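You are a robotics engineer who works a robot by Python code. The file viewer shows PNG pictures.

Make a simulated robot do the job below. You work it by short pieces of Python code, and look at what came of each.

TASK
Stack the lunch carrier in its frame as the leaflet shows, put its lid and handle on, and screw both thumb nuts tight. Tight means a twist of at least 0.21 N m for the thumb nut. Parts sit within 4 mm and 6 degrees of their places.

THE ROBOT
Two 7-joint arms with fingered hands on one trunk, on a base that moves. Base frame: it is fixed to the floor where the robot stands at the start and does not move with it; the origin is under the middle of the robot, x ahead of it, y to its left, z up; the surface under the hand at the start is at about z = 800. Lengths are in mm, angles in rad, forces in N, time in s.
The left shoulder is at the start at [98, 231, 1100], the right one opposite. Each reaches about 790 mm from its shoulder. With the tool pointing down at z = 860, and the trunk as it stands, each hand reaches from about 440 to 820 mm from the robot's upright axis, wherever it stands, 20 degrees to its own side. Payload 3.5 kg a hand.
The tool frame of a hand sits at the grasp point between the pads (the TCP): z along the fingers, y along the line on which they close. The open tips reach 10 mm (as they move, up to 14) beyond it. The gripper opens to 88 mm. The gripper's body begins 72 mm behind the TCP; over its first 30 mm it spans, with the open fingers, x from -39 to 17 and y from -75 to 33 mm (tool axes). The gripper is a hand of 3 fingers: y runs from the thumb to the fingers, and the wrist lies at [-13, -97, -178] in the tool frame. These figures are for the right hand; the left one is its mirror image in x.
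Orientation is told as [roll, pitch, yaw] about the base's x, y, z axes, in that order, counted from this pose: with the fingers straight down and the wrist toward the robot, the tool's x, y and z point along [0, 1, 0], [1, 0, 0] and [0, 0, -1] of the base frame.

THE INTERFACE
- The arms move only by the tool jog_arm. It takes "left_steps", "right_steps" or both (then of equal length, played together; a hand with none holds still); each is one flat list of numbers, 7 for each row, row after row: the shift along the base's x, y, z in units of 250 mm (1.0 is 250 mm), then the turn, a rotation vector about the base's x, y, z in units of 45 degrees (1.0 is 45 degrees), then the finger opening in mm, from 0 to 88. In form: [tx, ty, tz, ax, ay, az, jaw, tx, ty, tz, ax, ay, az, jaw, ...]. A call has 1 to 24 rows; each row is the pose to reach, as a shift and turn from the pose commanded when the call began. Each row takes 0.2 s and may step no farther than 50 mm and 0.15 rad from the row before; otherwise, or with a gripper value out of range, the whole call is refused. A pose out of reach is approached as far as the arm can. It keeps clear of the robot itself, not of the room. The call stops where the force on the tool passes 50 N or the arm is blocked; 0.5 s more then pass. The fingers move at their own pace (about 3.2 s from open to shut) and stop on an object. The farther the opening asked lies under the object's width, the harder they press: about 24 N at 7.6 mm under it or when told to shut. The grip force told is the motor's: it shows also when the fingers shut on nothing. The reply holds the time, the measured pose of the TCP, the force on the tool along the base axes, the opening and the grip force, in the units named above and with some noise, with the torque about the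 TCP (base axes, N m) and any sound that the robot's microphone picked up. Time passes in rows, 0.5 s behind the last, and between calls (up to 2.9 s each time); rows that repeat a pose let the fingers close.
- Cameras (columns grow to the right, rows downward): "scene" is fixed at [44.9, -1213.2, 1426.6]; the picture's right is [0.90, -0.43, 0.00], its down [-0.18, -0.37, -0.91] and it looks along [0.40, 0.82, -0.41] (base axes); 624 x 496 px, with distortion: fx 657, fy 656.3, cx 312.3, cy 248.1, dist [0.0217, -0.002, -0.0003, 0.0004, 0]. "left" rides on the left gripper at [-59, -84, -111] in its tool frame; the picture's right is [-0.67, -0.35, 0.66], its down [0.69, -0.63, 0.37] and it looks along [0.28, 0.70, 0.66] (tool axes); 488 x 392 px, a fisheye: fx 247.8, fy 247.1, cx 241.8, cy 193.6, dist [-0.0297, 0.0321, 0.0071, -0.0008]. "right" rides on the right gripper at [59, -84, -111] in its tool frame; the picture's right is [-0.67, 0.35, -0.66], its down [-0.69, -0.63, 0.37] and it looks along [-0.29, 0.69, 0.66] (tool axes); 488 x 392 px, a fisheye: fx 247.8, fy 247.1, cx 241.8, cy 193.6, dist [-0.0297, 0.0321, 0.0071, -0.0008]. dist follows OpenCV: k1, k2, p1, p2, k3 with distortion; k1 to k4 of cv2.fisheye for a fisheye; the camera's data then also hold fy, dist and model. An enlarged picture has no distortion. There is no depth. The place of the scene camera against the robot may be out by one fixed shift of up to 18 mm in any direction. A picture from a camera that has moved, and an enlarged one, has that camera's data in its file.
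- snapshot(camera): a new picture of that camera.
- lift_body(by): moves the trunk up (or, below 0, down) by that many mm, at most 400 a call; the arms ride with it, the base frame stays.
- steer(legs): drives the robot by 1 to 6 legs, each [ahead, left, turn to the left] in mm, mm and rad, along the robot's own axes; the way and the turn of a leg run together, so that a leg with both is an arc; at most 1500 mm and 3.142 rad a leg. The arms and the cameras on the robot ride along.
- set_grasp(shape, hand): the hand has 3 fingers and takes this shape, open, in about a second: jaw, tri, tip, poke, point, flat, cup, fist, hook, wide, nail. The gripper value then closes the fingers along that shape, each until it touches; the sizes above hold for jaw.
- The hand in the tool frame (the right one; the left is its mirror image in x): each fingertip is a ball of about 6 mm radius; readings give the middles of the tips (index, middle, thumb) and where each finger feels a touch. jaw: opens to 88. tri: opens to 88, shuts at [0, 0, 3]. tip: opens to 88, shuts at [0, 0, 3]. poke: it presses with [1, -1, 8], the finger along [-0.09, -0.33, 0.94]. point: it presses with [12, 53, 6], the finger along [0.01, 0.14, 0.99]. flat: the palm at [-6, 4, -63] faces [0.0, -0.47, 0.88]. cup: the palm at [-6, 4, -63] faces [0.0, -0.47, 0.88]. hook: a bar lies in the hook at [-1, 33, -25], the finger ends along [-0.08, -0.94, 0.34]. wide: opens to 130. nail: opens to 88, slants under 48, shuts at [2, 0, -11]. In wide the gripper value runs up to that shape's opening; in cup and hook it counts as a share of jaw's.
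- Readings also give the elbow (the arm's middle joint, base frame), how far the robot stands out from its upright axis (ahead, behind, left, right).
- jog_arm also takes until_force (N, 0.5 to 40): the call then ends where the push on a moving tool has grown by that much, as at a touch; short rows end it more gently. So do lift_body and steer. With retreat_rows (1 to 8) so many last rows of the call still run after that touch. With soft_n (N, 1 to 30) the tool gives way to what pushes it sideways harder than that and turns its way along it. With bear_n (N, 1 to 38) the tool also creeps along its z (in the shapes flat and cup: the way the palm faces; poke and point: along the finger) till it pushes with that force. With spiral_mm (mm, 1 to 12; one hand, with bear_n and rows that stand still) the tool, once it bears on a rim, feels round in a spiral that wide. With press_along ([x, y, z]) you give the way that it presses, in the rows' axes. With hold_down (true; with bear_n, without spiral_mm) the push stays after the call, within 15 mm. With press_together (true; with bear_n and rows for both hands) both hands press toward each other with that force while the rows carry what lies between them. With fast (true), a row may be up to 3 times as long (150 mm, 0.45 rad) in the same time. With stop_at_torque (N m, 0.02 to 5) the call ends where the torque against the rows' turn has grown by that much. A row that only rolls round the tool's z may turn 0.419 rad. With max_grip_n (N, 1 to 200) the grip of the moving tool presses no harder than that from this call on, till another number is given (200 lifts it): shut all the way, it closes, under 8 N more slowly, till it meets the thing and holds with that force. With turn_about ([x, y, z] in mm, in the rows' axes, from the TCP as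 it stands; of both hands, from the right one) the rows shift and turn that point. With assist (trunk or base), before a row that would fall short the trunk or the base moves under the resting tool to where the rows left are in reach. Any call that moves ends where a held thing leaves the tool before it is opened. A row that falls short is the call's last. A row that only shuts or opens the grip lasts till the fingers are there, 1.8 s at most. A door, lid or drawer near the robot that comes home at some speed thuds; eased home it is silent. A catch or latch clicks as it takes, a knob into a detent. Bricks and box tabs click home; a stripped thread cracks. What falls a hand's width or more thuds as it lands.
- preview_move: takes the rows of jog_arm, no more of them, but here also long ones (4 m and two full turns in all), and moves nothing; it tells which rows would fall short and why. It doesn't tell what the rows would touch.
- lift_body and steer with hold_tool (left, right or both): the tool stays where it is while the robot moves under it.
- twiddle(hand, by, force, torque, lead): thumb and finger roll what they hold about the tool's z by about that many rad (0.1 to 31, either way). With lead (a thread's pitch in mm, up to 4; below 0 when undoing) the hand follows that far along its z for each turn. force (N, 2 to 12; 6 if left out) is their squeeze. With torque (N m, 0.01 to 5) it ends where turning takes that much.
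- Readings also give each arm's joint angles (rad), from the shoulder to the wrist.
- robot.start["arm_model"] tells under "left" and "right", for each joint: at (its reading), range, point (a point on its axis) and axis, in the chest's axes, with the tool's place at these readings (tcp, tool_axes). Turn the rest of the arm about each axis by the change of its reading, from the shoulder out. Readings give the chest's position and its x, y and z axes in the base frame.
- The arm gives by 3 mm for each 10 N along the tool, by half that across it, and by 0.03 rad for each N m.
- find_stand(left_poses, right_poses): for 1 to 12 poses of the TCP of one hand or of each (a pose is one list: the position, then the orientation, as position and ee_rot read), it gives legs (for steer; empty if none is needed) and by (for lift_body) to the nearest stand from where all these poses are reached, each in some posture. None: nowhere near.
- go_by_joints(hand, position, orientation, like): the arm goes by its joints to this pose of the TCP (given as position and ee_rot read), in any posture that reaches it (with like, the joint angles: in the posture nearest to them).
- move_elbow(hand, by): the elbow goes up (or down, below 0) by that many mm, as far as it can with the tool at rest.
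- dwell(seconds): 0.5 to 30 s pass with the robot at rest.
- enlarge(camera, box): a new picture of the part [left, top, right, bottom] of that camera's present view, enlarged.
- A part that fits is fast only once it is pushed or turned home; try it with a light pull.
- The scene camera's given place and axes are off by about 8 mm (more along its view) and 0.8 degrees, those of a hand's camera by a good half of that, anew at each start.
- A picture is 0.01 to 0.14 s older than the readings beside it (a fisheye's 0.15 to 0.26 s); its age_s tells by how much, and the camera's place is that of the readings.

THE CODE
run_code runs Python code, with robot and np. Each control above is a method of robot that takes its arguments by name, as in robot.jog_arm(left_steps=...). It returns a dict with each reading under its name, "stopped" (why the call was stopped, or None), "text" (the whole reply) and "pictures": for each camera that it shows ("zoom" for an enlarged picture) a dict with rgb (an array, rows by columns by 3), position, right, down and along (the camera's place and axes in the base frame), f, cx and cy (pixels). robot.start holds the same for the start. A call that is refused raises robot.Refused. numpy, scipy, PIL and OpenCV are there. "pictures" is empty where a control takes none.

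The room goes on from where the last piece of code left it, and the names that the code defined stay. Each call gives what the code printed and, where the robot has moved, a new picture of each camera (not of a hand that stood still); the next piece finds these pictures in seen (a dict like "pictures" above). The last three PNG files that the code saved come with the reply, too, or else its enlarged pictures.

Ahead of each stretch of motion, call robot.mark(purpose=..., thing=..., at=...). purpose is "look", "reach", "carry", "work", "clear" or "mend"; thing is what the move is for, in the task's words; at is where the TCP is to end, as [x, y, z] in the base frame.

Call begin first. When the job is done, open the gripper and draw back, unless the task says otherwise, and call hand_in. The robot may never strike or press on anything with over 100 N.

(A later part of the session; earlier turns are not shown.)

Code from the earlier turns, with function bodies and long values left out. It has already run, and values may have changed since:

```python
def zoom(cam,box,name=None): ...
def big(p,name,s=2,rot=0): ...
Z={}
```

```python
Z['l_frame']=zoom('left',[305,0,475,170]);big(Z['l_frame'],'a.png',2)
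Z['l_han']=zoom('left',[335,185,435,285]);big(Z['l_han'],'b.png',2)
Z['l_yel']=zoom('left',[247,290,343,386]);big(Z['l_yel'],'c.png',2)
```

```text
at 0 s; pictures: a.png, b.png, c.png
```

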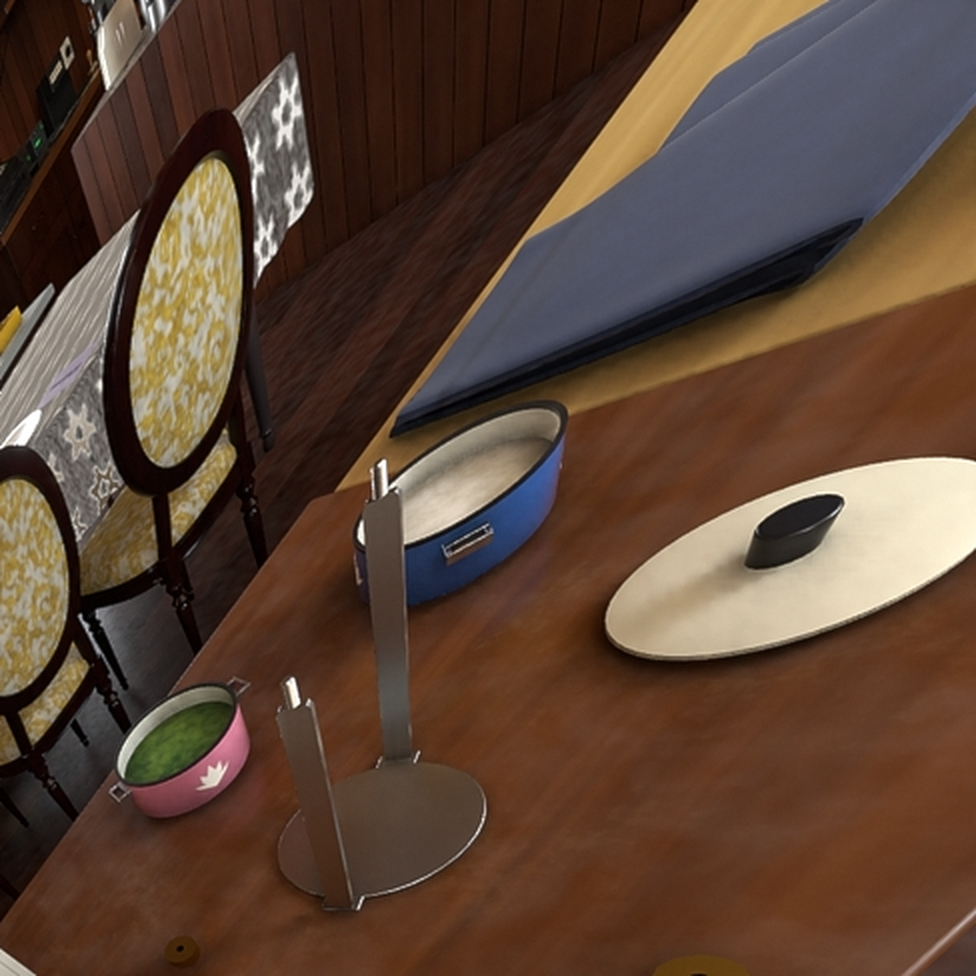

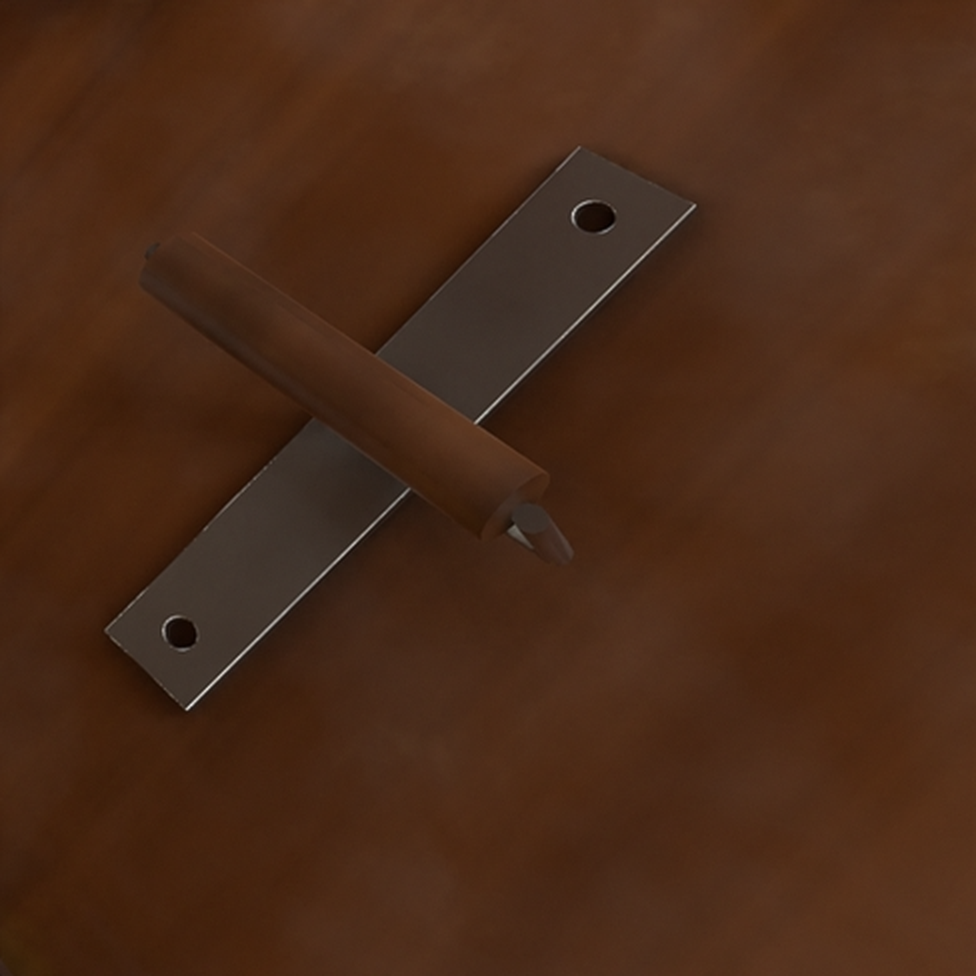

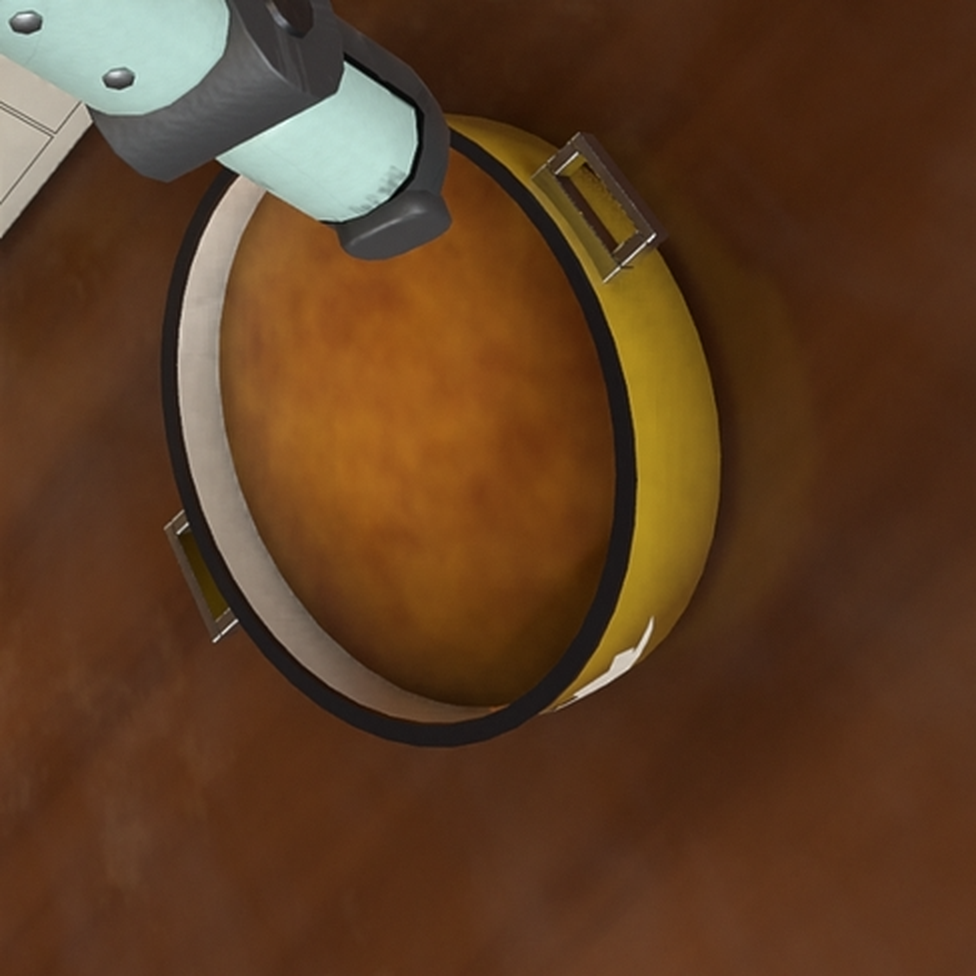

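```python
import cv2
from scipy.spatial.transform import Rotation as Rot
from scipy.optimize import least_squares
np.set_printoptions(precision=2,suppress=True,linewidth=160)
for k in Z: Z[k]['cam']={'s':'scene','r':'right','l':'left'}[k[0]]
CAL={c:np.zeros(6) for c in ['scene','right','left']}  # in camera axes: dpos, drot
def campose(p,cal=None):
    d=(cal or CAL)[p['cam']]
    R=np.array([p['right'],p['down'],p['along']]).T
    u,_,vt=np.linalg.svd(R);R=u@vt
    return np.array(p['position'])+R@d[:3], R@Rot.from_rotvec(d[3:]).as_matrix()
def proj(p,X,cal=None,s=2):
    c,R=campose(p,cal);q=(np.atleast_2d(X)-c)@R
    uv=q[:,:2]/q[:,2:]*p['f']+[p['cx'],p['cy']]
    return np.squeeze((uv+0.5)*s-0.5)
def ray(p,uv,cal=None,s=2):
    c,R=campose(p,cal);uv=(np.array(uv,float)+0.5)/s-0.5
    d=R@np.array([(uv[0]-p['cx'])/p['f'],(uv[1]-p['cy'])/p['f'],1]);return c,d/np.linalg.norm(d)
def onz(p,uv,z,s=2):
    c,d=ray(p,uv,s=s);return c+d*(z-c[2])/d[2]
def tri(obs):
    A=np.zeros((3,3));b=np.zeros(3)
    for k,uv in obs:
        c,d=ray(Z[k],uv);M=np.eye(3)-np.outer(d,d);A+=M;b+=M@c
    return np.linalg.solve(A,b)
OBS={
'tipL':[('s_frame',(394,11)),('r_frame',(461,212)),('l_frame',(289,681))],
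'tipR':[('s_frame',(862,120)),('r_frame',(869,526)),('l_frame',(379,462))],
'leaf':[('s_frame',(625,315)),('r_frame',(202,141)),('r_han',(718,205))],
'footR':[('s_frame',(805,897)),('r_frame',(592,848))],
'footL':[('s_frame',(345,746)),('r_frame',(251,711))],
'nut2':[('s_frame',(409,507)),('r_frame',(184,418)),('l_frame',(180,948))],
'nut1':[('s_han',(587,804)),('r_han',(536,817))],
'H1':[('s_han',(398,221)),('r_han',(41,240)),('l_han',(180,632))],
'H2':[('s_han',(758,480)),('r_han',(461,521)),('l_han',(593,216))],
'c1':[('s_han',(735,526)),('r_han',(469,556)),('l_han',(696,205))],
'c2':[('s_han',(853,490)),('r_han',(519,531)),('l_han',(580,146))],
'c3':[('s_han',(311,215)),('l_han',(187,710))],
'knob':[('s_lid',(638,349)),('r_lid',(420,655)),('l_frame',(800,516))],
'ylug1':[('s_yel',(711,559)),('l_yel',(655,235))],
'ylug2':[('s_yel',(829,532)),('l_yel',(576,136))],
}
PRI={'scene':np.array([12,12,14,.014,.014,.014]),'right':np.array([4,4,5,.008,.008,.008]),'left':np.array([4,4,5,.008,.008,.008])}
def bundle(OBS,verbose=True):
    names=list(OBS);cams=list(CAL)
    x0=np.concatenate([CAL[c] for c in cams]+[tri(OBS[n]) for n in names])
    def f(x):
        cal={c:x[6*i:6*i+6] for i,c in enumerate(cams)};P=x[18:].reshape(-1,3);r=[]
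        for n,X in zip(names,P):
            for k,uv in OBS[n]:
                c,d=ray(Z[k],uv,cal);v=X-c;r.append((v-d*(v@d))/0.4)
        for c in cams:r.append(cal[c]/PRI[c])
        return np.concatenate(r)
    s=least_squares(f,x0,x_scale='jac')
    for i,c in enumerate(cams):CAL[c]=s.x[6*i:6*i+6]
    P=dict(zip(names,s.x[18:].reshape(-1,3)));i=0
    for n in names:
        e=[]
        for _ in OBS[n]: e.append(round(np.linalg.norm(s.fun[i:i+3])*.4,2));i+=3
        if verbose:print(n,P[n],e)
    for c in cams:print(c,CAL[c][:3],np.degrees(CAL[c][3:]))
    return P
P=bundle(OBS)
```

```text
tipL [ 593.72 -176.42 1014.51] [np.float64(0.19), np.float64(0.18), np.float64(0.16)]
tipR [ 660.09 -293.96 1014.2 ] [np.float64(0.26), np.float64(0.36), np.float64(0.44)]
leaf [802.53  52.34 807.14] [np.float64(0.18), np.float64(0.3), np.float64(0.46)]
footR [ 652.61 -301.99  806.47] [np.float64(0.53), np.float64(0.53)]
footL [ 582.46 -178.68  806.45] [np.float64(0.01), np.float64(0.01)]
nut2 [653.97 -77.9  821.68] [np.float64(0.28), np.float64(0.35), np.float64(0.21)]
nut1 [ 432.86 -213.81  821.06] [np.float64(0.0), np.float64(0.0)]
H1 [495.06  41.34 808.22] [np.float64(0.28), np.float64(0.26), np.float64(0.05)]
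H2 [514.95 -92.06 807.7 ] [np.float64(0.05), np.float64(0.26), np.float64(0.21)]
c1 [ 504.41 -106.65  807.41] [np.float64(0.16), np.float64(0.31), np.float64(0.15)]
c2 [ 529.19 -102.97  807.39] [np.float64(0.22), np.float64(0.35), np.float64(0.19)]
c3 [480.48  51.98 807.76] [np.float64(0.01), np.float64(0.01)]
knob [ 580.04 -446.85  837.9 ] [np.float64(0.4), np.float64(0.14), np.float64(0.27)]
ylug1 [444.89 112.73 851.02] [np.float64(0.08), np.float64(0.08)]
ylug2 [469.17 116.63 850.81] [np.float64(0.15), np.float64(0.15)]
scene [2.47 6.79 4.53] [-0.38 -0.27 -0.34]
right [ 0.91 -0.65 -1.61] [-0.43 -0.06  0.13]
left [0.56 0.4  0.38] [ 0.06 -0.24 -0.14]
at 0 s; pictures: none, as the robot has not moved
```

```python
def circ(c,r,n=180,R=np.eye(3)):
    t=np.linspace(0,2*np.pi,n);return np.array(c)+(np.c_[np.cos(t),np.sin(t),0*t]*r)@R.T
def edgepts(p,pts3,cen3,sign,w=5,sel=None,thr=8):
    # search along normal for luminance edge
    g=cv2.GaussianBlur(np.float32(p['rgb']).max(2),(0,0),0.7)
    uv=proj(p,pts3,s=1);t=np.gradient(uv,axis=0);n=np.c_[t[:,1],-t[:,0]];n/=np.linalg.norm(n,axis=1)[:,None]
    n*=np.sign(((uv-proj(p,cen3,s=1))*n).sum(1))[:,None]
    from scipy.ndimage import map_coordinates as mc
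    out=[];s=np.arange(-w,w+.01,.2)
    for a,b in zip(uv,n):
        q=a+s[:,None]*b
        if q.min()<1 or q[:,0].max()>g.shape[1]-2 or q[:,1].max()>g.shape[0]-2: continue
        v=np.gradient(mc(g,[q[:,1],q[:,0]],order=3,prefilter=False))*5*sign
        i=v.argmax()
        if v[i]>thr and 0<i<len(s)-1: out.append(q[i])
    return np.array(out)
def fitc(X):
    s=least_squares(lambda x:np.linalg.norm(X[:,:2]-x[:2],axis=1)-x[2],[*X[:,:2].mean(0),50],loss='soft_l1',f_scale=.3);return s.x,np.std(s.fun)
for z in (858,861,864):
    print(z)
    print('pink',fitc(np.array([onz(Z['s_pink'],u,z) for u in [(247,335),(290,272),(400,229),(560,216),(700,231),(850,281),(940,345),(960,400)]])))
    print('pink r',fitc(np.array([onz(Z['r_frame'],u,z) for u in [(612,455),(647,436),(700,454),(760,506),(795,570)]])))
    print('blue',fitc(np.array([onz(Z['s_blue'],u,z) for u in [(213,290),(260,210),(380,158),(520,145),(700,165),(900,230),(1040,325),(1087,410)]])))
    print('yel',fitc(np.array([onz(Z['s_yel'],u,z) for u in [(410,297),(500,274),(650,264),(780,279),(870,309),(910,360)]])))
    print('yel l',fitc(np.array([onz(Z['l_yel'],u,z) for u in [(220,170),(178,255),(162,360),(177,480),(240,625),(330,714),(440,746),(520,726)]])))
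for z in (851,):
    print('blue lugs',[onz(Z['s_blue'],u,z) for u in [(104,305),(100,385),(1175,430),(1191,517)]])
    print('blue slot',[onz(Z['s_blue'],u,z) for u in [(124,316),(178,319),(121,377),(175,381),(1098,432),(1154,436),(1108,500),(1167,505)]])
    print('pink lugs',[onz(Z['s_pink'],u,z) for u in [(741,606),(874,587)]],[onz(Z['r_frame'],u,z) for u in [(598,430),(797,654)]])
    print('yel',[onz(Z['l_yel'],u,z) for u in [(655,235),(576,136),(165,527),(214,641)]])
    print('yel slot',[onz(Z['l_yel'],u,z) for u in [(578,153),(553,174),(638,232),(613,255)]])
print('post R',tri([('s_frame',(859,183)),('r_frame',(843,556)),('l_frame',(381,496))]))
print([onz(Z['s_frame'],u,998) for u in [(837,187),(850,193),(881,179)]])
print([onz(Z['s_frame'],u,998) for u in [(372,75),(384,79),(415,66)]])
print('disc',fitc(np.array([onz(Z['r_frame'],u,806.5) for u in [(284,730),(310,668),(390,645),(490,678),(560,750),(572,840),(480,892),(380,867),(305,795)]])))
print('lid',fitc(np.array([onz(Z['s_lid'],u,815) for u in [(192,485),(260,352),(420,292),(600,281),(850,333),(1020,445),(1066,560),(950,715),(700,768),(400,712),(230,590)]])))
print('lid',fitc(np.array([onz(Z['r_lid'],u,815) for u in [(170,650),(215,525),(320,477),(440,520),(520,640),(528,780),(400,901),(260,852)]])))
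print('knob',fitc(np.array([onz(Z['s_lid'],u,836.5) for u in [(545,355),(580,313),(635,303),(700,322),(730,365),(640,407)]])))
print('nut',fitc(np.array([onz(Z['s_han'],u,821) for u in [(503,808),(513,785),(547,769),(590,763),(633,768),(662,783),(672,803),(662,824),(628,840),(585,846),(543,841),(512,826)]])))
```

```text
858
pink (array([ 831.69, -221.81,   59.73]), np.float64(0.43579751872091754))
pink r (array([ 831.12, -226.54,   59.84]), np.float64(0.07401653557796907))
blue (array([ 790.55, -472.8 ,   59.56]), np.float64(0.557745338752203))
yel (array([449.81, 197.49,  60.56]), np.float64(0.44836541356042053))
yel l (array([448.15, 189.86,  60.65]), np.float64(0.27200082082312194))
861
pink (array([ 827.49, -227.12,   59.41]), np.float64(0.4334518710169524))
pink r (array([ 826.36, -227.37,   59.26]), np.float64(0.07330283782774077))
blue (array([ 786.58, -476.76,   59.24]), np.float64(0.5547262337271051))
yel (array([447.65, 189.94,  60.24]), np.float64(0.44587359870634785))
yel l (array([447.59, 188.11,  60.15]), np.float64(0.2697042870189103))
864
pink (array([ 823.3 , -232.42,   59.09]), np.float64(0.4311065614641831))
pink r (array([ 821.6 , -228.2 ,   58.68]), np.float64(0.07258916931034462))
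blue (array([ 782.6 , -480.73,   58.93]), np.float64(0.5517071524097658))
yel (array([445.5 , 182.4 ,  59.91]), np.float64(0.4433824802526537))
yel l (array([447.04, 186.36,  59.64]), np.float64(0.2674082827217032))
blue lugs [array([ 737.1 , -421.48,  851.  ]), array([ 721.96, -440.04,  851.  ]), array([ 852.12, -514.62,  851.  ]), array([ 836.46, -533.62,  851.  ])]
blue slot [array([ 737.69, -425.33,  851.  ]), array([ 744.25, -429.36,  851.  ]), array([ 726.12, -439.46,  851.  ]), array([ 732.41, -443.65,  851.  ]), array([ 841.8 , -510.43,  851.  ]), array([ 848.18, -514.63,  851.  ]), array([ 829.36, -525.25,  851.  ]), array([ 835.83, -529.76,  851.  ])]
pink lugs [array([ 803.42, -299.52,  851.  ]), array([ 827.39, -302.97,  851.  ])] [array([ 826.23, -153.5 ,  851.  ]), array([ 827.19, -303.13,  851.  ])]
yel [array([444.97, 112.72, 851.  ]), array([468.97, 116.59, 851.  ]), array([450.53, 263.28, 851.  ]), array([426.22, 260.43, 851.  ])]
yel slot [array([465.97, 118.3 , 851.  ]), array([465.37, 126.17, 851.  ]), array([447.13, 115.72, 851.  ]), array([446.15, 123.5 , 851.  ])]
post R [ 660.47 -294.22  998.52]
[array([ 653.73, -294.11,  998.  ]), array([ 654.43, -298.84,  998.  ]), array([ 666.32, -294.01,  998.  ])]
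[array([ 588.06, -176.23,  998.  ]), array([ 589.47, -180.19,  998.  ]), array([ 601.24, -174.79,  998.  ])]
disc (array([ 627.78, -235.31,   61.3 ]), np.float64(0.32981620007850493))
lid (array([ 577.55, -450.73,   59.67]), np.float64(0.7260245635856236))
lid (array([ 578.62, -446.17,   59.57]), np.float64(0.24089068089918847))
knob (array([ 581.01, -446.04,   12.83]), np.float64(0.31587251644915854))
nut (array([ 432.96, -213.76,   13.99]), np.float64(0.10650131626533561))
at 0 s; pictures: none, as the robot has not moved
```

```python
print([onz(Z['s_han'],u,803) for u in [(0,700),(370,990)]])
import time
RP=[[787,-477.4,835,0,0,np.radians(50.9)],[627,-235,1030,0,0,np.radians(29.5)],[627,-235,838,0,0,np.radians(29.5)],[827,-227,835,0,0,np.radians(-8.8)],[827,-227,1080,0,0,np.radians(-8.8)],[579,-447,828,0,0,0.3]]
LP=[[447.6,188,835,0,0,np.radians(7.2)],[627,-235,1080,0,0,np.radians(29.5)],[627,-235,890,0,0,np.radians(29.5)]]
print(robot.find_stand(right_poses=RP)['text'])
print(robot.find_stand(left_poses=LP)['text'])
try: print(robot.find_stand(left_poses=LP,right_poses=RP)['text'])
except Exception as e: print(e)
big(zoom('scene',[0,200,372,496]),'a.png',1.5)
Z['l_base']=zoom('left',[380,284,488,392]);Z['l_base']['cam']='left';big(Z['l_base'],'b.png',2)
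```

```text
[array([ 365.71, -106.21,  803.  ]), array([ 389.73, -225.96,  803.  ])]
legs: [[225.0, -150.0, 0.0]]
by: 0.0
legs: [[150.0, -225.0, 0.0]]
by: 0.0
legs: [[225.0, -225.0, 0.0], [0.0, 0.0, 0.262]]
by: 100.0
at 0 s; pictures: scene, a.png, b.png
```

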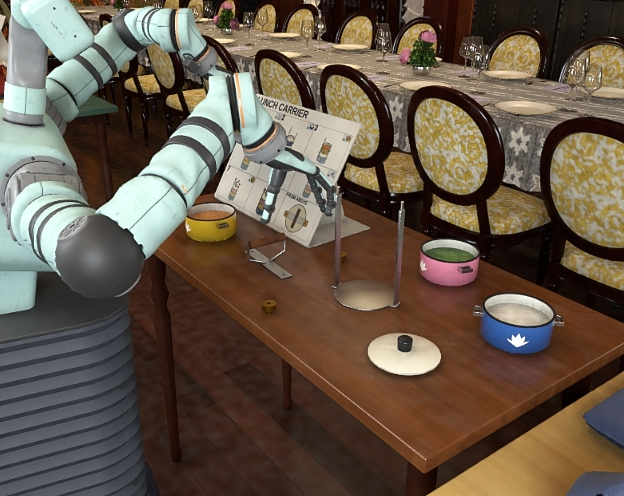

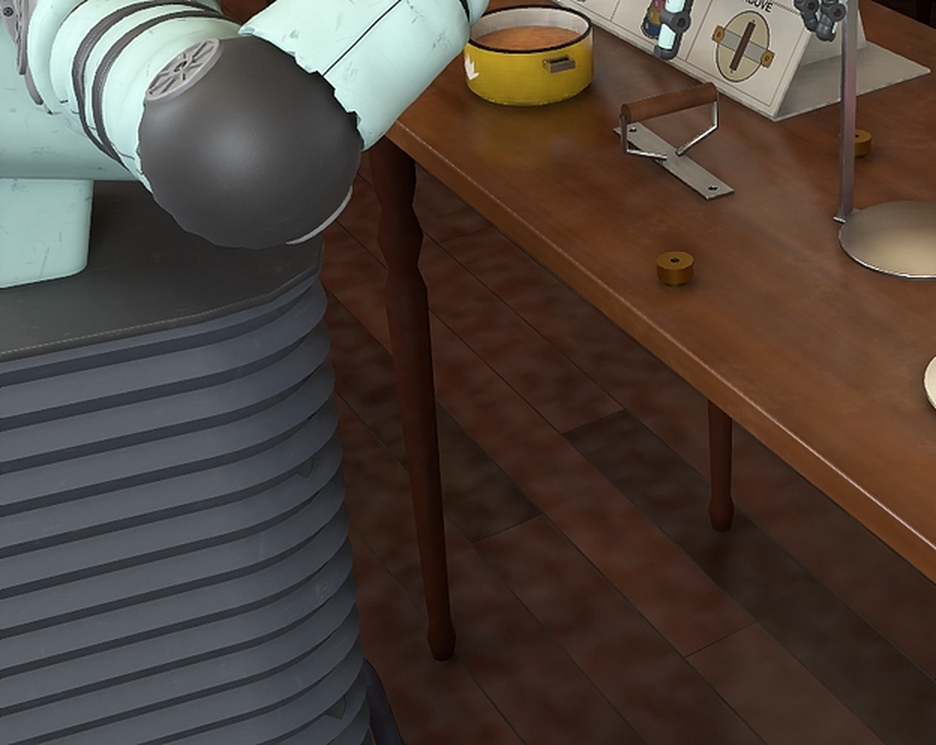

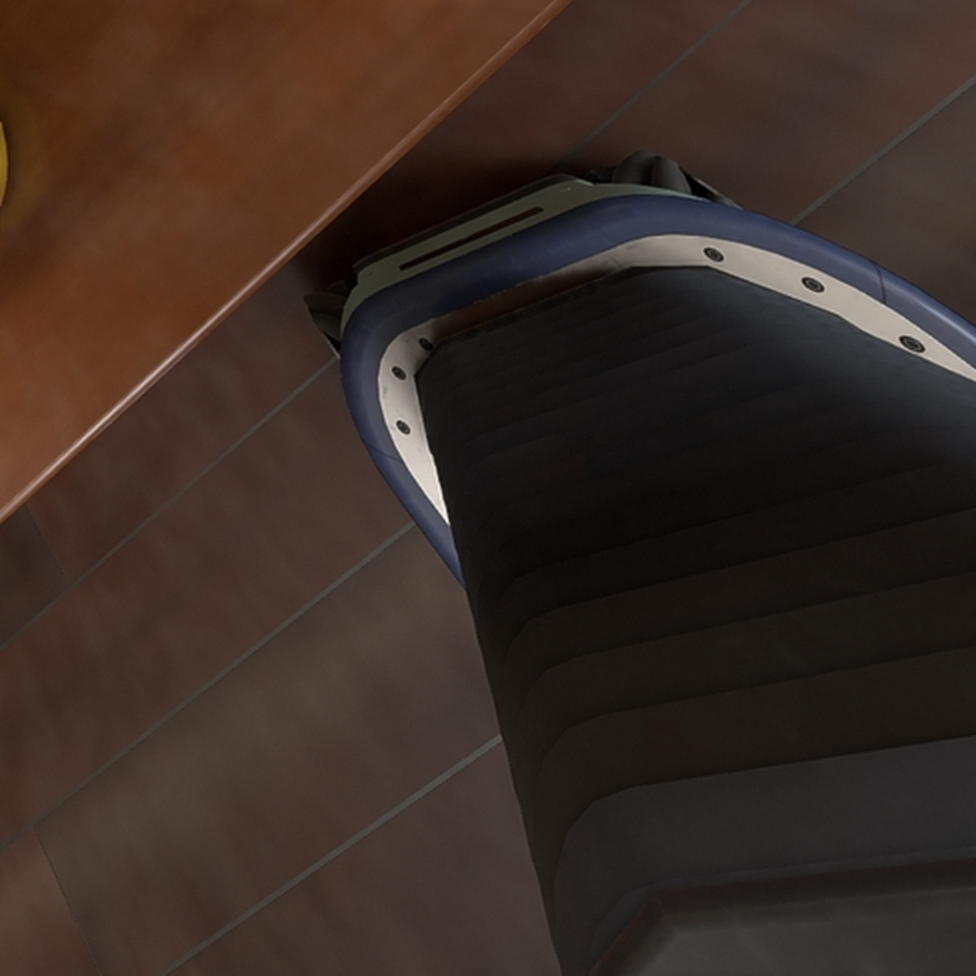

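```python
Z['s_rob']=zoom('scene',[0,200,372,496]);Z['s_rob']['cam']='scene'
for z in (800,850,880,900,930):
    print(z,[onz(Z['s_rob'],u,z,s=1.5) for u in [(0,357),(270,293),(322,268)]],[onz(Z['l_base'],u,z) for u in [(660,890),(976,860),(600,798),(976,735)]])
for z in (100,200,300): print(z,[onz(Z['l_base'],u,z) for u in [(357,263),(563,175),(640,150),(440,345),(630,266)]])
AM=robot.start['arm_model']
R0=np.array([[0,1,0],[1,0,0],[0,0,-1.]]).T
def RR(rpy): return Rot.from_euler('xyz',rpy).as_matrix()@R0
def fk(h,q):
    m=AM[h];R=np.eye(3);t=np.zeros(3);pts=[]
    for i in range(7):
        a=np.array(m['axis'][i]);p=np.array(m['point'][i]);pts.append(R@p+t)
        Ri=Rot.from_rotvec(a/np.linalg.norm(a)*(q[i]-m['at'][i])).as_matrix()
        t=t+R@(p-Ri@p);R=R@Ri
    return R@np.array(m['tcp'])+t,R@np.array(m['tool_axes']).T,pts
C0=np.array(robot.start['chest position']);CA=np.array(robot.start['chest axes']).T
def ik(h,pose,stand,q0=None):
    Rz=Rot.from_euler('z',stand[2]).as_matrix();c=Rz@C0+[stand[0],stand[1],stand[3]];A=Rz@CA
    p=A.T@(np.array(pose[:3])-c);R=A.T@RR(pose[3:]);rg=np.array(AM[h]['range'])
    q0=np.array(AM[h]['at'] if q0 is None else q0);q0=np.clip(q0,rg[:,0]+.051,rg[:,1]-.051)
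    def f(q):
        a,b,_=fk(h,q);return np.r_[a-p,200*Rot.from_matrix(b@R.T).as_rotvec(),(q-q0)*.5]
    s=least_squares(f,q0,bounds=(rg[:,0]+.05,rg[:,1]-.05),max_nfev=60)
    return s.x,np.linalg.norm(s.fun[:6]),A@fk(h,s.x)[2][3]+c
for st in [(150,-210,.2,0),(150,-210,.2,80),(160,-250,.2,50)]:
    print(st)
    for h,PP in (('right',RP),('left',LP)):
        for p in PP:
            q,e,el=ik(h,p,st);print(h,np.array(p[:3]),q,round(e,1),el)
```

```text
800 [array([ -23.5 , -109.06,  800.  ]), array([158.88, -98.57, 800.  ]), array([200.76, -77.07, 800.  ])] [array([192.71,  81.69, 800.  ]), array([192.6 ,   8.54, 800.  ]), array([207.  ,  80.07, 800.  ]), array([208.19, -13.7 , 800.  ])]
850 [array([ -17.74, -198.3 ,  850.  ]), array([ 149.9 , -188.66,  850.  ]), array([ 188.39, -168.89,  850.  ])] [array([215.45,  69.62, 850.  ]), array([215.35,   5.28, 850.  ]), array([228.01,  68.19, 850.  ]), array([229.06, -14.29, 850.  ])]
880 [array([ -14.29, -251.84,  880.  ]), array([ 144.5 , -242.71,  880.  ]), array([ 180.96, -223.99,  880.  ])] [array([229.09,  62.38, 880.  ]), array([229.  ,   3.32, 880.  ]), array([240.62,  61.07, 880.  ]), array([241.59, -14.65, 880.  ])]
900 [array([ -11.99, -287.54,  900.  ]), array([ 140.91, -278.74,  900.  ]), array([ 176.01, -260.72,  900.  ])] [array([238.18,  57.55, 900.  ]), array([238.1 ,   2.01, 900.  ]), array([249.03,  56.32, 900.  ]), array([249.94, -14.88, 900.  ])]
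930 [array([  -8.53, -341.08,  930.  ]), array([ 135.52, -332.8 ,  930.  ]), array([ 168.59, -315.81,  930.  ])] [array([251.83,  50.31, 930.  ]), array([251.75,   0.05, 930.  ]), array([261.64,  49.19, 930.  ]), array([262.46, -15.23, 930.  ])]
100 [array([226.99, 108.27, 100.  ]), array([ 225.7 , -111.54,  100.  ]), array([ 220.68, -177.27,  100.  ]), array([153.98,  98.62, 100.  ]), array([157.78, -88.21, 100.  ])]
200 [array([240.85,  96.9 , 200.  ]), array([ 239.68, -103.21,  200.  ]), array([ 235.1 , -163.04,  200.  ]), array([174.39,  88.11, 200.  ]), array([177.85, -81.97, 200.  ])]
300 [array([254.72,  85.53, 300.  ]), array([253.66, -94.88, 300.  ]), array([ 249.53, -148.82,  300.  ]), array([194.8,  77.6, 300. ]), array([197.92, -75.73, 300.  ])]
(150, -210, 0.2, 0)
right [ 787.  -477.4  835. ] [ 0.66  1.04 -0.09  1.47  1.82 -1.53 -0.09] 0.0 [ 465.19 -633.51  949.09]
right [ 627 -235 1030] [-0.6   2.52  1.19  2.1   1.89 -1.08  1.38] 0.0 [ 461.07 -560.91 1266.84]
right [ 627 -235  838] [-1.1   2.52  1.1   2.23  0.97 -0.8   1.78] 37.9 [ 503.54 -575.25 1185.65]
right [ 827 -227  835] [-1.1   2.52  1.11  1.83  1.16 -0.76  1.97] 135.8 [ 503.54 -575.21 1185.71]
right [ 827 -227 1080] [-1.03  2.52  1.57  1.65  1.68 -1.26  1.67] 93.7 [ 497.1  -567.39 1210.01]
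right [ 579 -447  828] [-0.82  1.93  0.56  2.46  0.81 -0.84  1.64] 0.0 [ 375.36 -697.84 1164.75]
left [447.6 188.  835. ] [-0.31  2.52 -0.21  2.46  0.02 -0.54  2.62] 7.2 [ 259.8   247.74 1277.35]
left [ 627 -235 1080] [ 2.44  0.35 -1.49  1.43  2.27 -2.02  2.53] 0.0 [ 447.4     1.13 1272.19]
left [ 627 -235  890] [ 2.08  0.21 -1.6   1.57  1.86 -1.89  2.75] 0.0 [ 495.11   -1.94 1157.79]
(150, -210, 0.2, 80)
right [ 787.  -477.4  835. ] [ 0.6   0.91 -0.1   1.36  1.69 -1.4  -0.27] 0.0 [ 454.42 -615.06  991.06]
right [ 627 -235 1030] [-1.1   2.52  1.49  2.18  1.53 -1.18  1.58] 1.1 [ 502.1  -570.54 1275.68]
right [ 627 -235  838] [-1.1   2.52  0.74  2.22  2.81  0.58 -0.97] 93.1 [ 502.32 -582.15 1257.87]
right [ 827 -227  835] [-1.1   2.52  0.96  1.87  0.96 -0.63  2.11] 174.4 [ 503.36 -577.68 1262.4 ]
right [ 827 -227 1080] [-1.1   2.52  1.47  1.72  1.53 -1.12  1.74] 94.5 [ 502.24 -570.71 1275.13]
right [ 579 -447  828] [-0.13  0.94 -0.01  2.38  0.95 -1.37  0.94] 0.0 [ 276.25 -677.96  980.93]
left [447.6 188.  835. ] [ 1.25  1.76 -1.84  2.43  0.33 -0.85  1.94] 0.0 [ 207.27  340.08 1210.85]
left [ 627 -235 1080] [ 2.3   0.3  -1.53  1.54  2.11 -1.94  2.64] 0.0 [ 470.75    2.77 1311.88]
left [ 627 -235  890] [ 1.9   0.12 -1.66  1.5   1.67 -1.85  2.77] 0.0 [ 500.79   -7.31 1174.6 ]
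(160, -250, 0.2, 50)
right [ 787.  -477.4  835. ] [ 0.7   1.15 -0.46  1.52  1.78 -1.14 -0.11] 0.1 [ 476.64 -684.61 1021.78]
right [ 627 -235 1030] [-1.07  2.52  1.57  2.19  1.6  -1.18  1.58] 25.1 [ 509.81 -608.9  1252.77]
right [ 627 -235  838] [-1.1   2.52  1.01  2.25  0.74 -0.66  1.91] 91.3 [ 513.46 -616.84 1233.44]
right [ 827 -227  835] [-1.1   2.52  1.05  1.9   1.02 -0.68  2.09] 179.5 [ 513.51 -616.15 1234.37]
right [ 827 -227 1080] [-1.1   2.52  1.55  1.76  1.54 -1.15  1.78] 114.6 [ 511.62 -610.1  1247.35]
right [ 579 -447  828] [ 0.    0.74 -0.    2.46  1.06 -1.73  1.  ] 8.8 [ 302.69 -672.45  900.12]
left [447.6 188.  835. ] [ 1.43  1.95 -1.97  2.41  0.42 -0.63  1.69] 0.0 [ 169.68  290.83 1211.8 ]
left [ 627 -235 1080] [ 2.34  0.46 -1.52  1.68  2.16 -1.96  2.63] 0.0 [ 469.56    3.5  1306.4 ]
left [ 627 -235  890] [ 1.94  0.29 -1.64  1.71  1.71 -1.89  2.82] 0.0 [ 513.01   -4.84 1171.78]
at 0 s; pictures: 026_zoom.png
```

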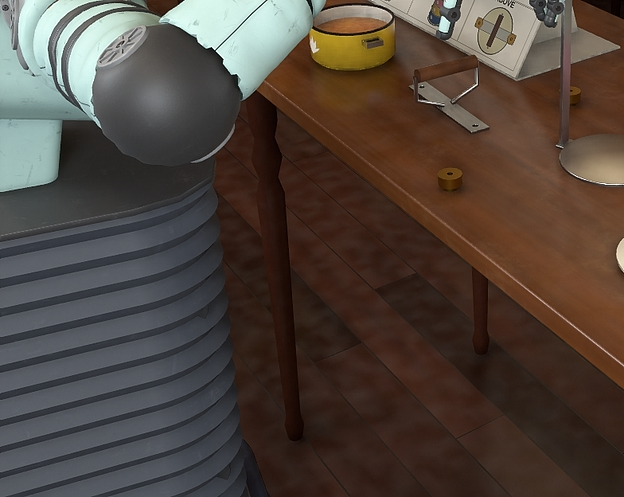

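```python
def fkJ(h,q):
    m=AM[h];R=np.eye(3);t=np.zeros(3);pts=[];ax=[]
    for i in range(7):
        a=np.array(m['axis'][i]);a/=np.linalg.norm(a);p=np.array(m['point'][i]);pts.append(R@p+t);ax.append(R@a)
        Ri=cv2.Rodrigues(a*(q[i]-m['at'][i]))[0]
        t=t+R@(p-Ri@p);R=R@Ri
    x=R@np.array(m['tcp'])+t;ax=np.array(ax);pts=np.array(pts)
    return x,R@np.array(m['tool_axes']).T,pts,np.r_[np.cross(ax,x-pts).T,200*ax.T]
def ik(h,pose,stand,q0=None):
    Rz=Rot.from_euler('z',stand[2]).as_matrix();c=Rz@C0+[stand[0],stand[1],stand[3]];A=Rz@CA
    p=A.T@(np.array(pose[:3])-c);R=A.T@RR(pose[3:]);rg=np.array(AM[h]['range'])
    q=np.array(AM[h]['at'] if q0 is None else q0)
    for it in range(120):
        a,b,pts,J=fkJ(h,q);e=np.r_[p-a,200*Rot.from_matrix(R@b.T).as_rotvec()];n=np.linalg.norm(e)
        if n<.1:break
        e*=min(1,15/n);q=np.clip(q+J.T@np.linalg.solve(J@J.T+25*np.eye(6),e),rg[:,0]+.03,rg[:,1]-.03)
    return q,n,pts@A.T+c
def los(pts,X):
    c=np.array([47,-1213,1420.]);d=(X-c)/np.linalg.norm(X-c);m=1e9
    for a,b in((pts[1],pts[3]),(pts[3],pts[5])):
        for t in np.linspace(0,1,15):
            v=a+t*(b-a)-c;m=min(m,np.linalg.norm(v-d*(v@d)))
    return round(m)
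for st in [(100,-170,.17,0),(110,-120,.17,0),(110,-120,.1,0),(110,-120,.17,80)]:
    print(st)
    for h,PP in (('right',RP),('left',LP)):
        q=None
        for p in PP:
            q,e,pts=ik(h,p,st,q);print(h,np.array(p[:3]),q,round(e,1),pts[3],round(np.linalg.norm(pts[5]-pts[1])),los(pts,P['tipL']),los(pts,P['tipR']))
```

```text
(100, -170, 0.17, 0)
right [ 787.  -477.4  835. ] [ 0.94  1.06 -0.36  1.06  1.96 -1.45 -0.37] 0.0 [ 449.95 -578.42  988.78] 536 131 131
right [ 627 -235 1030] [ 1.47  1.18 -0.72  2.08  1.87 -1.81  1.42] 0.0 [ 486.66 -554.83 1105.28] 346 42 11
right [ 627 -235  838] [ 1.    1.04 -0.81  2.13  1.24 -1.52  1.32] 0.0 [ 459.32 -564.91  984.08] 335 42 89
right [ 827 -227  835] [ 1.34  0.63 -0.86  1.16  1.09 -1.59  1.53] 0.0 [ 523.5  -424.57  996.31] 523 89 2
right [ 827 -227 1080] [ 1.76  0.66 -0.72  1.01  1.46 -2.05  1.52] 0.1 [ 538.45 -394.38 1126.03] 542 19 70
right [ 579 -447  828] [-0.01  1.4   0.06  2.28  1.28 -1.18  0.99] 0.0 [ 280.66 -683.91 1019.74] 299 126 102
left [447.6 188.  835. ] [ 1.19  1.78 -1.37  2.48  0.92 -1.07  1.73] 21.2 [ 173.77  376.21 1141.36] 245 390 531
left [ 627 -235 1080] [ 2.3   0.15 -1.33  1.05  2.13 -2.18  2.44] 0.0 [ 421.43  -10.89 1221.55] 537 194 241
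left [ 627 -235  890] [ 1.99  0.07 -1.5   1.22  1.77 -1.94  2.56] 0.0 [ 450.09   -2.59 1119.74] 514 15 120
(110, -120, 0.17, 0)
right [ 787.  -477.4  835. ] [ 0.89  1.07 -0.22  0.98  1.99 -1.56 -0.46] 0.0 [ 450.61 -537.18  985.88] 546 127 120
right [ 627 -235 1030] [ 1.31  1.32 -0.56  2.15  1.93 -1.78  1.32] 0.0 [ 463.45 -545.65 1099.2 ] 330 44 33
right [ 627 -235  838] [ 0.81  1.15 -0.63  2.2   1.27 -1.47  1.19] 0.0 [ 431.16 -553.5   980.79] 318 42 94
right [ 827 -227  835] [ 1.22  0.73 -0.74  1.31  1.08 -1.64  1.49] 0.1 [ 518.48 -417.2   979.59] 501 98 4
right [ 827 -227 1080] [ 1.66  0.78 -0.62  1.17  1.51 -2.15  1.53] 0.0 [ 545.13 -387.13 1108.59] 521 12 59
right [ 579 -447  828] [-0.14  1.1   0.36  2.23  1.43 -1.4   0.69] 0.0 [ 240.71 -618.9   949.88] 311 126 102
left [447.6 188.  835. ] [ 1.26  1.65 -1.41  2.48  0.95 -1.33  1.96] 72.5 [ 218.79  425.16 1122.71] 245 380 524
left [ 627 -235 1080] [ 2.35 -0.05 -1.27  0.8   2.1  -2.21  2.4 ] 0.0 [ 411.97  -17.38 1208.88] 564 194 241
left [ 627 -235  890] [ 2.02 -0.11 -1.47  1.01  1.79 -1.94  2.52] 0.0 [ 441.55   -4.1  1112.08] 542 15 120
(110, -120, 0.1, 0)
right [ 787.  -477.4  835. ] [ 1.04  1.01 -0.37  0.89  2.   -1.53 -0.5 ] 0.0 [ 450.18 -533.67  995.24] 555 122 113
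right [ 627 -235 1030] [ 1.43  1.24 -0.68  2.1   1.9  -1.75  1.29] 0.0 [ 456.77 -545.23 1103.79] 344 42 37
right [ 627 -235  838] [ 0.95  1.09 -0.76  2.14  1.27 -1.45  1.18] 0.0 [ 428.17 -552.69  985.28] 332 42 94
right [ 827 -227  835] [ 1.31  0.64 -0.84  1.2   1.09 -1.56  1.45] 0.1 [ 511.51 -411.1   991.82] 517 91 3
right [ 827 -227 1080] [ 1.74  0.68 -0.7   1.05  1.48 -2.04  1.46] 0.0 [ 531.13 -382.36 1122.  ] 536 23 77
right [ 579 -447  828] [-0.02  1.34  0.13  2.19  1.38 -1.18  0.76] 0.0 [ 248.21 -642.71 1003.62] 320 126 102
left [447.6 188.  835. ] [ 1.24  1.8  -1.47  2.48  0.87 -1.26  1.99] 103.0 [ 218.7   419.4  1144.82] 245 381 527
left [ 627 -235 1080] [ 2.32  0.07 -1.3   0.94  2.16 -2.26  2.51] 0.0 [ 434.19   -6.47 1215.74] 549 194 241
left [ 627 -235  890] [ 1.99 -0.   -1.48  1.13  1.81 -2.    2.62] 0.0 [ 463.55    2.37 1114.14] 527 15 120
(110, -120, 0.17, 80)
right [ 787.  -477.4  835. ] [ 0.85  0.94 -0.17  0.82  1.87 -1.45 -0.65] 0.0 [ 452.69 -514.35 1030.87] 561 78 82
right [ 627 -235 1030] [ 1.03  1.22 -0.48  2.22  1.67 -1.73  1.29] 0.0 [ 455.44 -548.44 1113.22] 312 22 34
right [ 627 -235  838] [ 0.61  0.97 -0.6   2.09  1.03 -1.38  1.04] 0.0 [ 400.12 -538.64  994.59] 345 42 95
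right [ 827 -227  835] [ 1.07  0.58 -0.62  1.18  0.82 -1.48  1.36] 0.0 [ 497.9  -394.93 1005.72] 519 70 9
right [ 827 -227 1080] [ 1.41  0.66 -0.41  1.29  1.27 -2.15  1.5 ] 0.0 [ 540.6  -383.24 1110.1 ] 503 27 65
right [ 579 -447  828] [-0.11  0.88  0.23  2.12  1.21 -1.31  0.51] 0.0 [ 221.73 -583.95  970.54] 338 126 102
left [447.6 188.  835. ] [ 1.11  1.46 -1.55  2.48  0.62 -1.31  2.07] 1.1 [ 248.36  420.83 1147.89] 245 391 531
left [ 627 -235 1080] [ 2.14 -0.06 -1.24  0.96  1.92 -2.21  2.53] 0.0 [ 436.18   -3.34 1235.49] 547 194 241
left [ 627 -235  890] [ 1.81 -0.2  -1.47  0.91  1.53 -1.89  2.5 ] 0.0 [ 435.25   -9.28 1126.75] 552 15 120
at 0 s; pictures: none, as the robot has not moved
```

```python
LAST={'r':robot.start}
def show(r,hs=('left','right'),full=False):
    LAST['r']=r
    if full: print(r['text']);return
    print('t',r['time_s'],'stopped:',r['stopped'])
    for h in hs:
        print(h,r[h+'_position'],r[h+'_ee_rot'],'F',r[h+'_ft_force'],'T',r[h+'_ft_torque'],'gap',r[h+'_finger_gap'],'grip',r[h+'_grasp_force'],'tips',r[h+'_fingertips'],'elbow',r[h+'_elbow'],'q',r[h+'_joint angles'])
    for k in r:
        if k not in robot.start: print(k,':',r[k])
robot.mark(purpose='reach',thing='blue tin',at=[587,-508,1056])
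r=robot.steer(legs=[[76.5,-239,0.2]],hold_tool='left');show(r,full=True)
r=robot.set_grasp(shape='wide',hand='right');show(r,['right'])
```

```text
time_s: 5.8
left_position: [466.7, 42.0, 1103.4]
left_ee_rot: [0.0, 0.001, -0.004]
left_ft_force: [0.6, -0.3, 0.3]
left_ft_torque: [0.02, 0.03, 0.02]
left_finger_gap: 87.8
left_grasp_force: 0.1
left_shape: jaw
left_fingertips: [[-4.7, 48.7, 1.7], [9.1, 50.3, 3.0], [0.2, -49.7, 0.3]]
left_joint angles: [1.997, 1.592, -1.028, 2.325, 2.231, -1.745, 1.611]
left_elbow: [221.7, 295.5, 1211.6]
right_position: [583.8, -507.0, 1057.0]
right_ee_rot: [0.002, 0.002, 0.195]
right_ft_force: [-0.2, -1.1, -0.1]
right_ft_torque: [0.03, 0.0, 0.01]
right_finger_gap: 87.8
right_grasp_force: 0.0
right_shape: jaw
right_fingertips: [[5.5, 48.5, 2.7], [-9.0, 50.9, 2.9], [0.3, -49.7, 1.3]]
right_joint angles: [0.028, 1.679, 0.749, 2.166, 2.11, -1.747, 1.216]
right_elbow: [310.1, -730.5, 1119.7]
trunk travel left (down, up): [-163.0, 292.0]
robot x, y, heading: [99.0, -226.4, 0.191]
stands out: [485.0, 254.0, 547.0, 606.0]
chest position: [138.7, -219.7, 1081.1]
chest axes: [[0.9557, 0.1896, -0.225], [-0.1945, 0.9809, 0.0003], [0.2208, 0.0435, 0.9744]]
t 6.7 stopped: None
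right [584.1, -507.1, 1056.8] [0.002, 0.002, 0.195] F [0.0, 0.4, -0.2] T [-0.02, 0.0, 0.0] gap 118.8 grip 0.1 tips [[4.4, 68.1, -7.9], [-8.5, 70.0, -10.3], [-0.4, -70.1, -11.7]] elbow [310.1, -730.5, 1119.7] q [0.028, 1.679, 0.747, 2.164, 2.108, -1.747, 1.216]
at 7 s; pictures: scene, right
```

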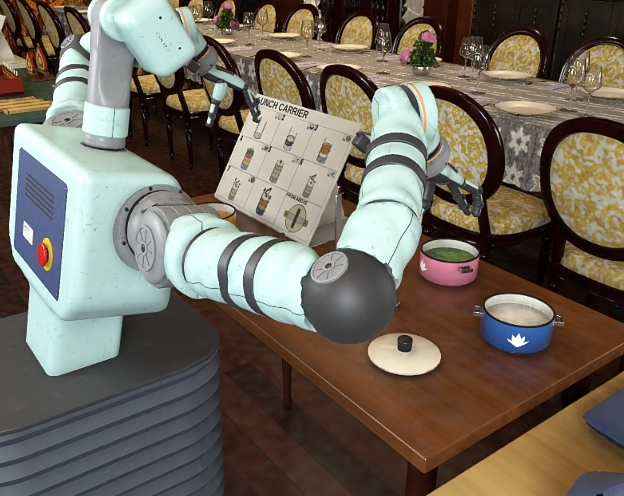

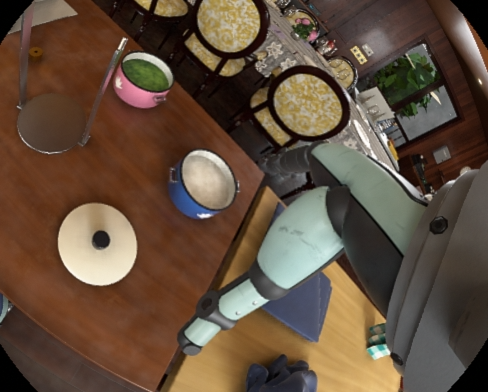

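```python
def zz(key,cam,box,fn=None,s=2):
    r=robot.enlarge(camera=cam,box=[int(round(b)) for b in box]);p=r['pictures']['zoom'];p['cam']=cam;Z[key]=p
    if fn:big(p,fn,s)
    return p
zz('s_leaf','scene',[205,90,375,255],'a.png')
zz('r2_blue','right',[160,140,250,230],'b.png')
zz('r2_frame','right',[55,25,185,155],'c.png')
r=robot.snapshot(camera='right');print(r['text']);
for i in range(3):
    p=robot.snapshot(camera='right')['pictures']['right'];print(p['position'],p['along']*1000)
```

```text
taken
[ 489.7 -467.  1168.8] [ 735.6 -143.3 -662.2]
[ 489.7 -467.  1168.8] [ 735.6 -143.3 -662.2]
[ 489.7 -467.  1168.8] [ 735.6 -143.3 -662.2]
at 8 s; pictures: a.png, b.png, c.png
```

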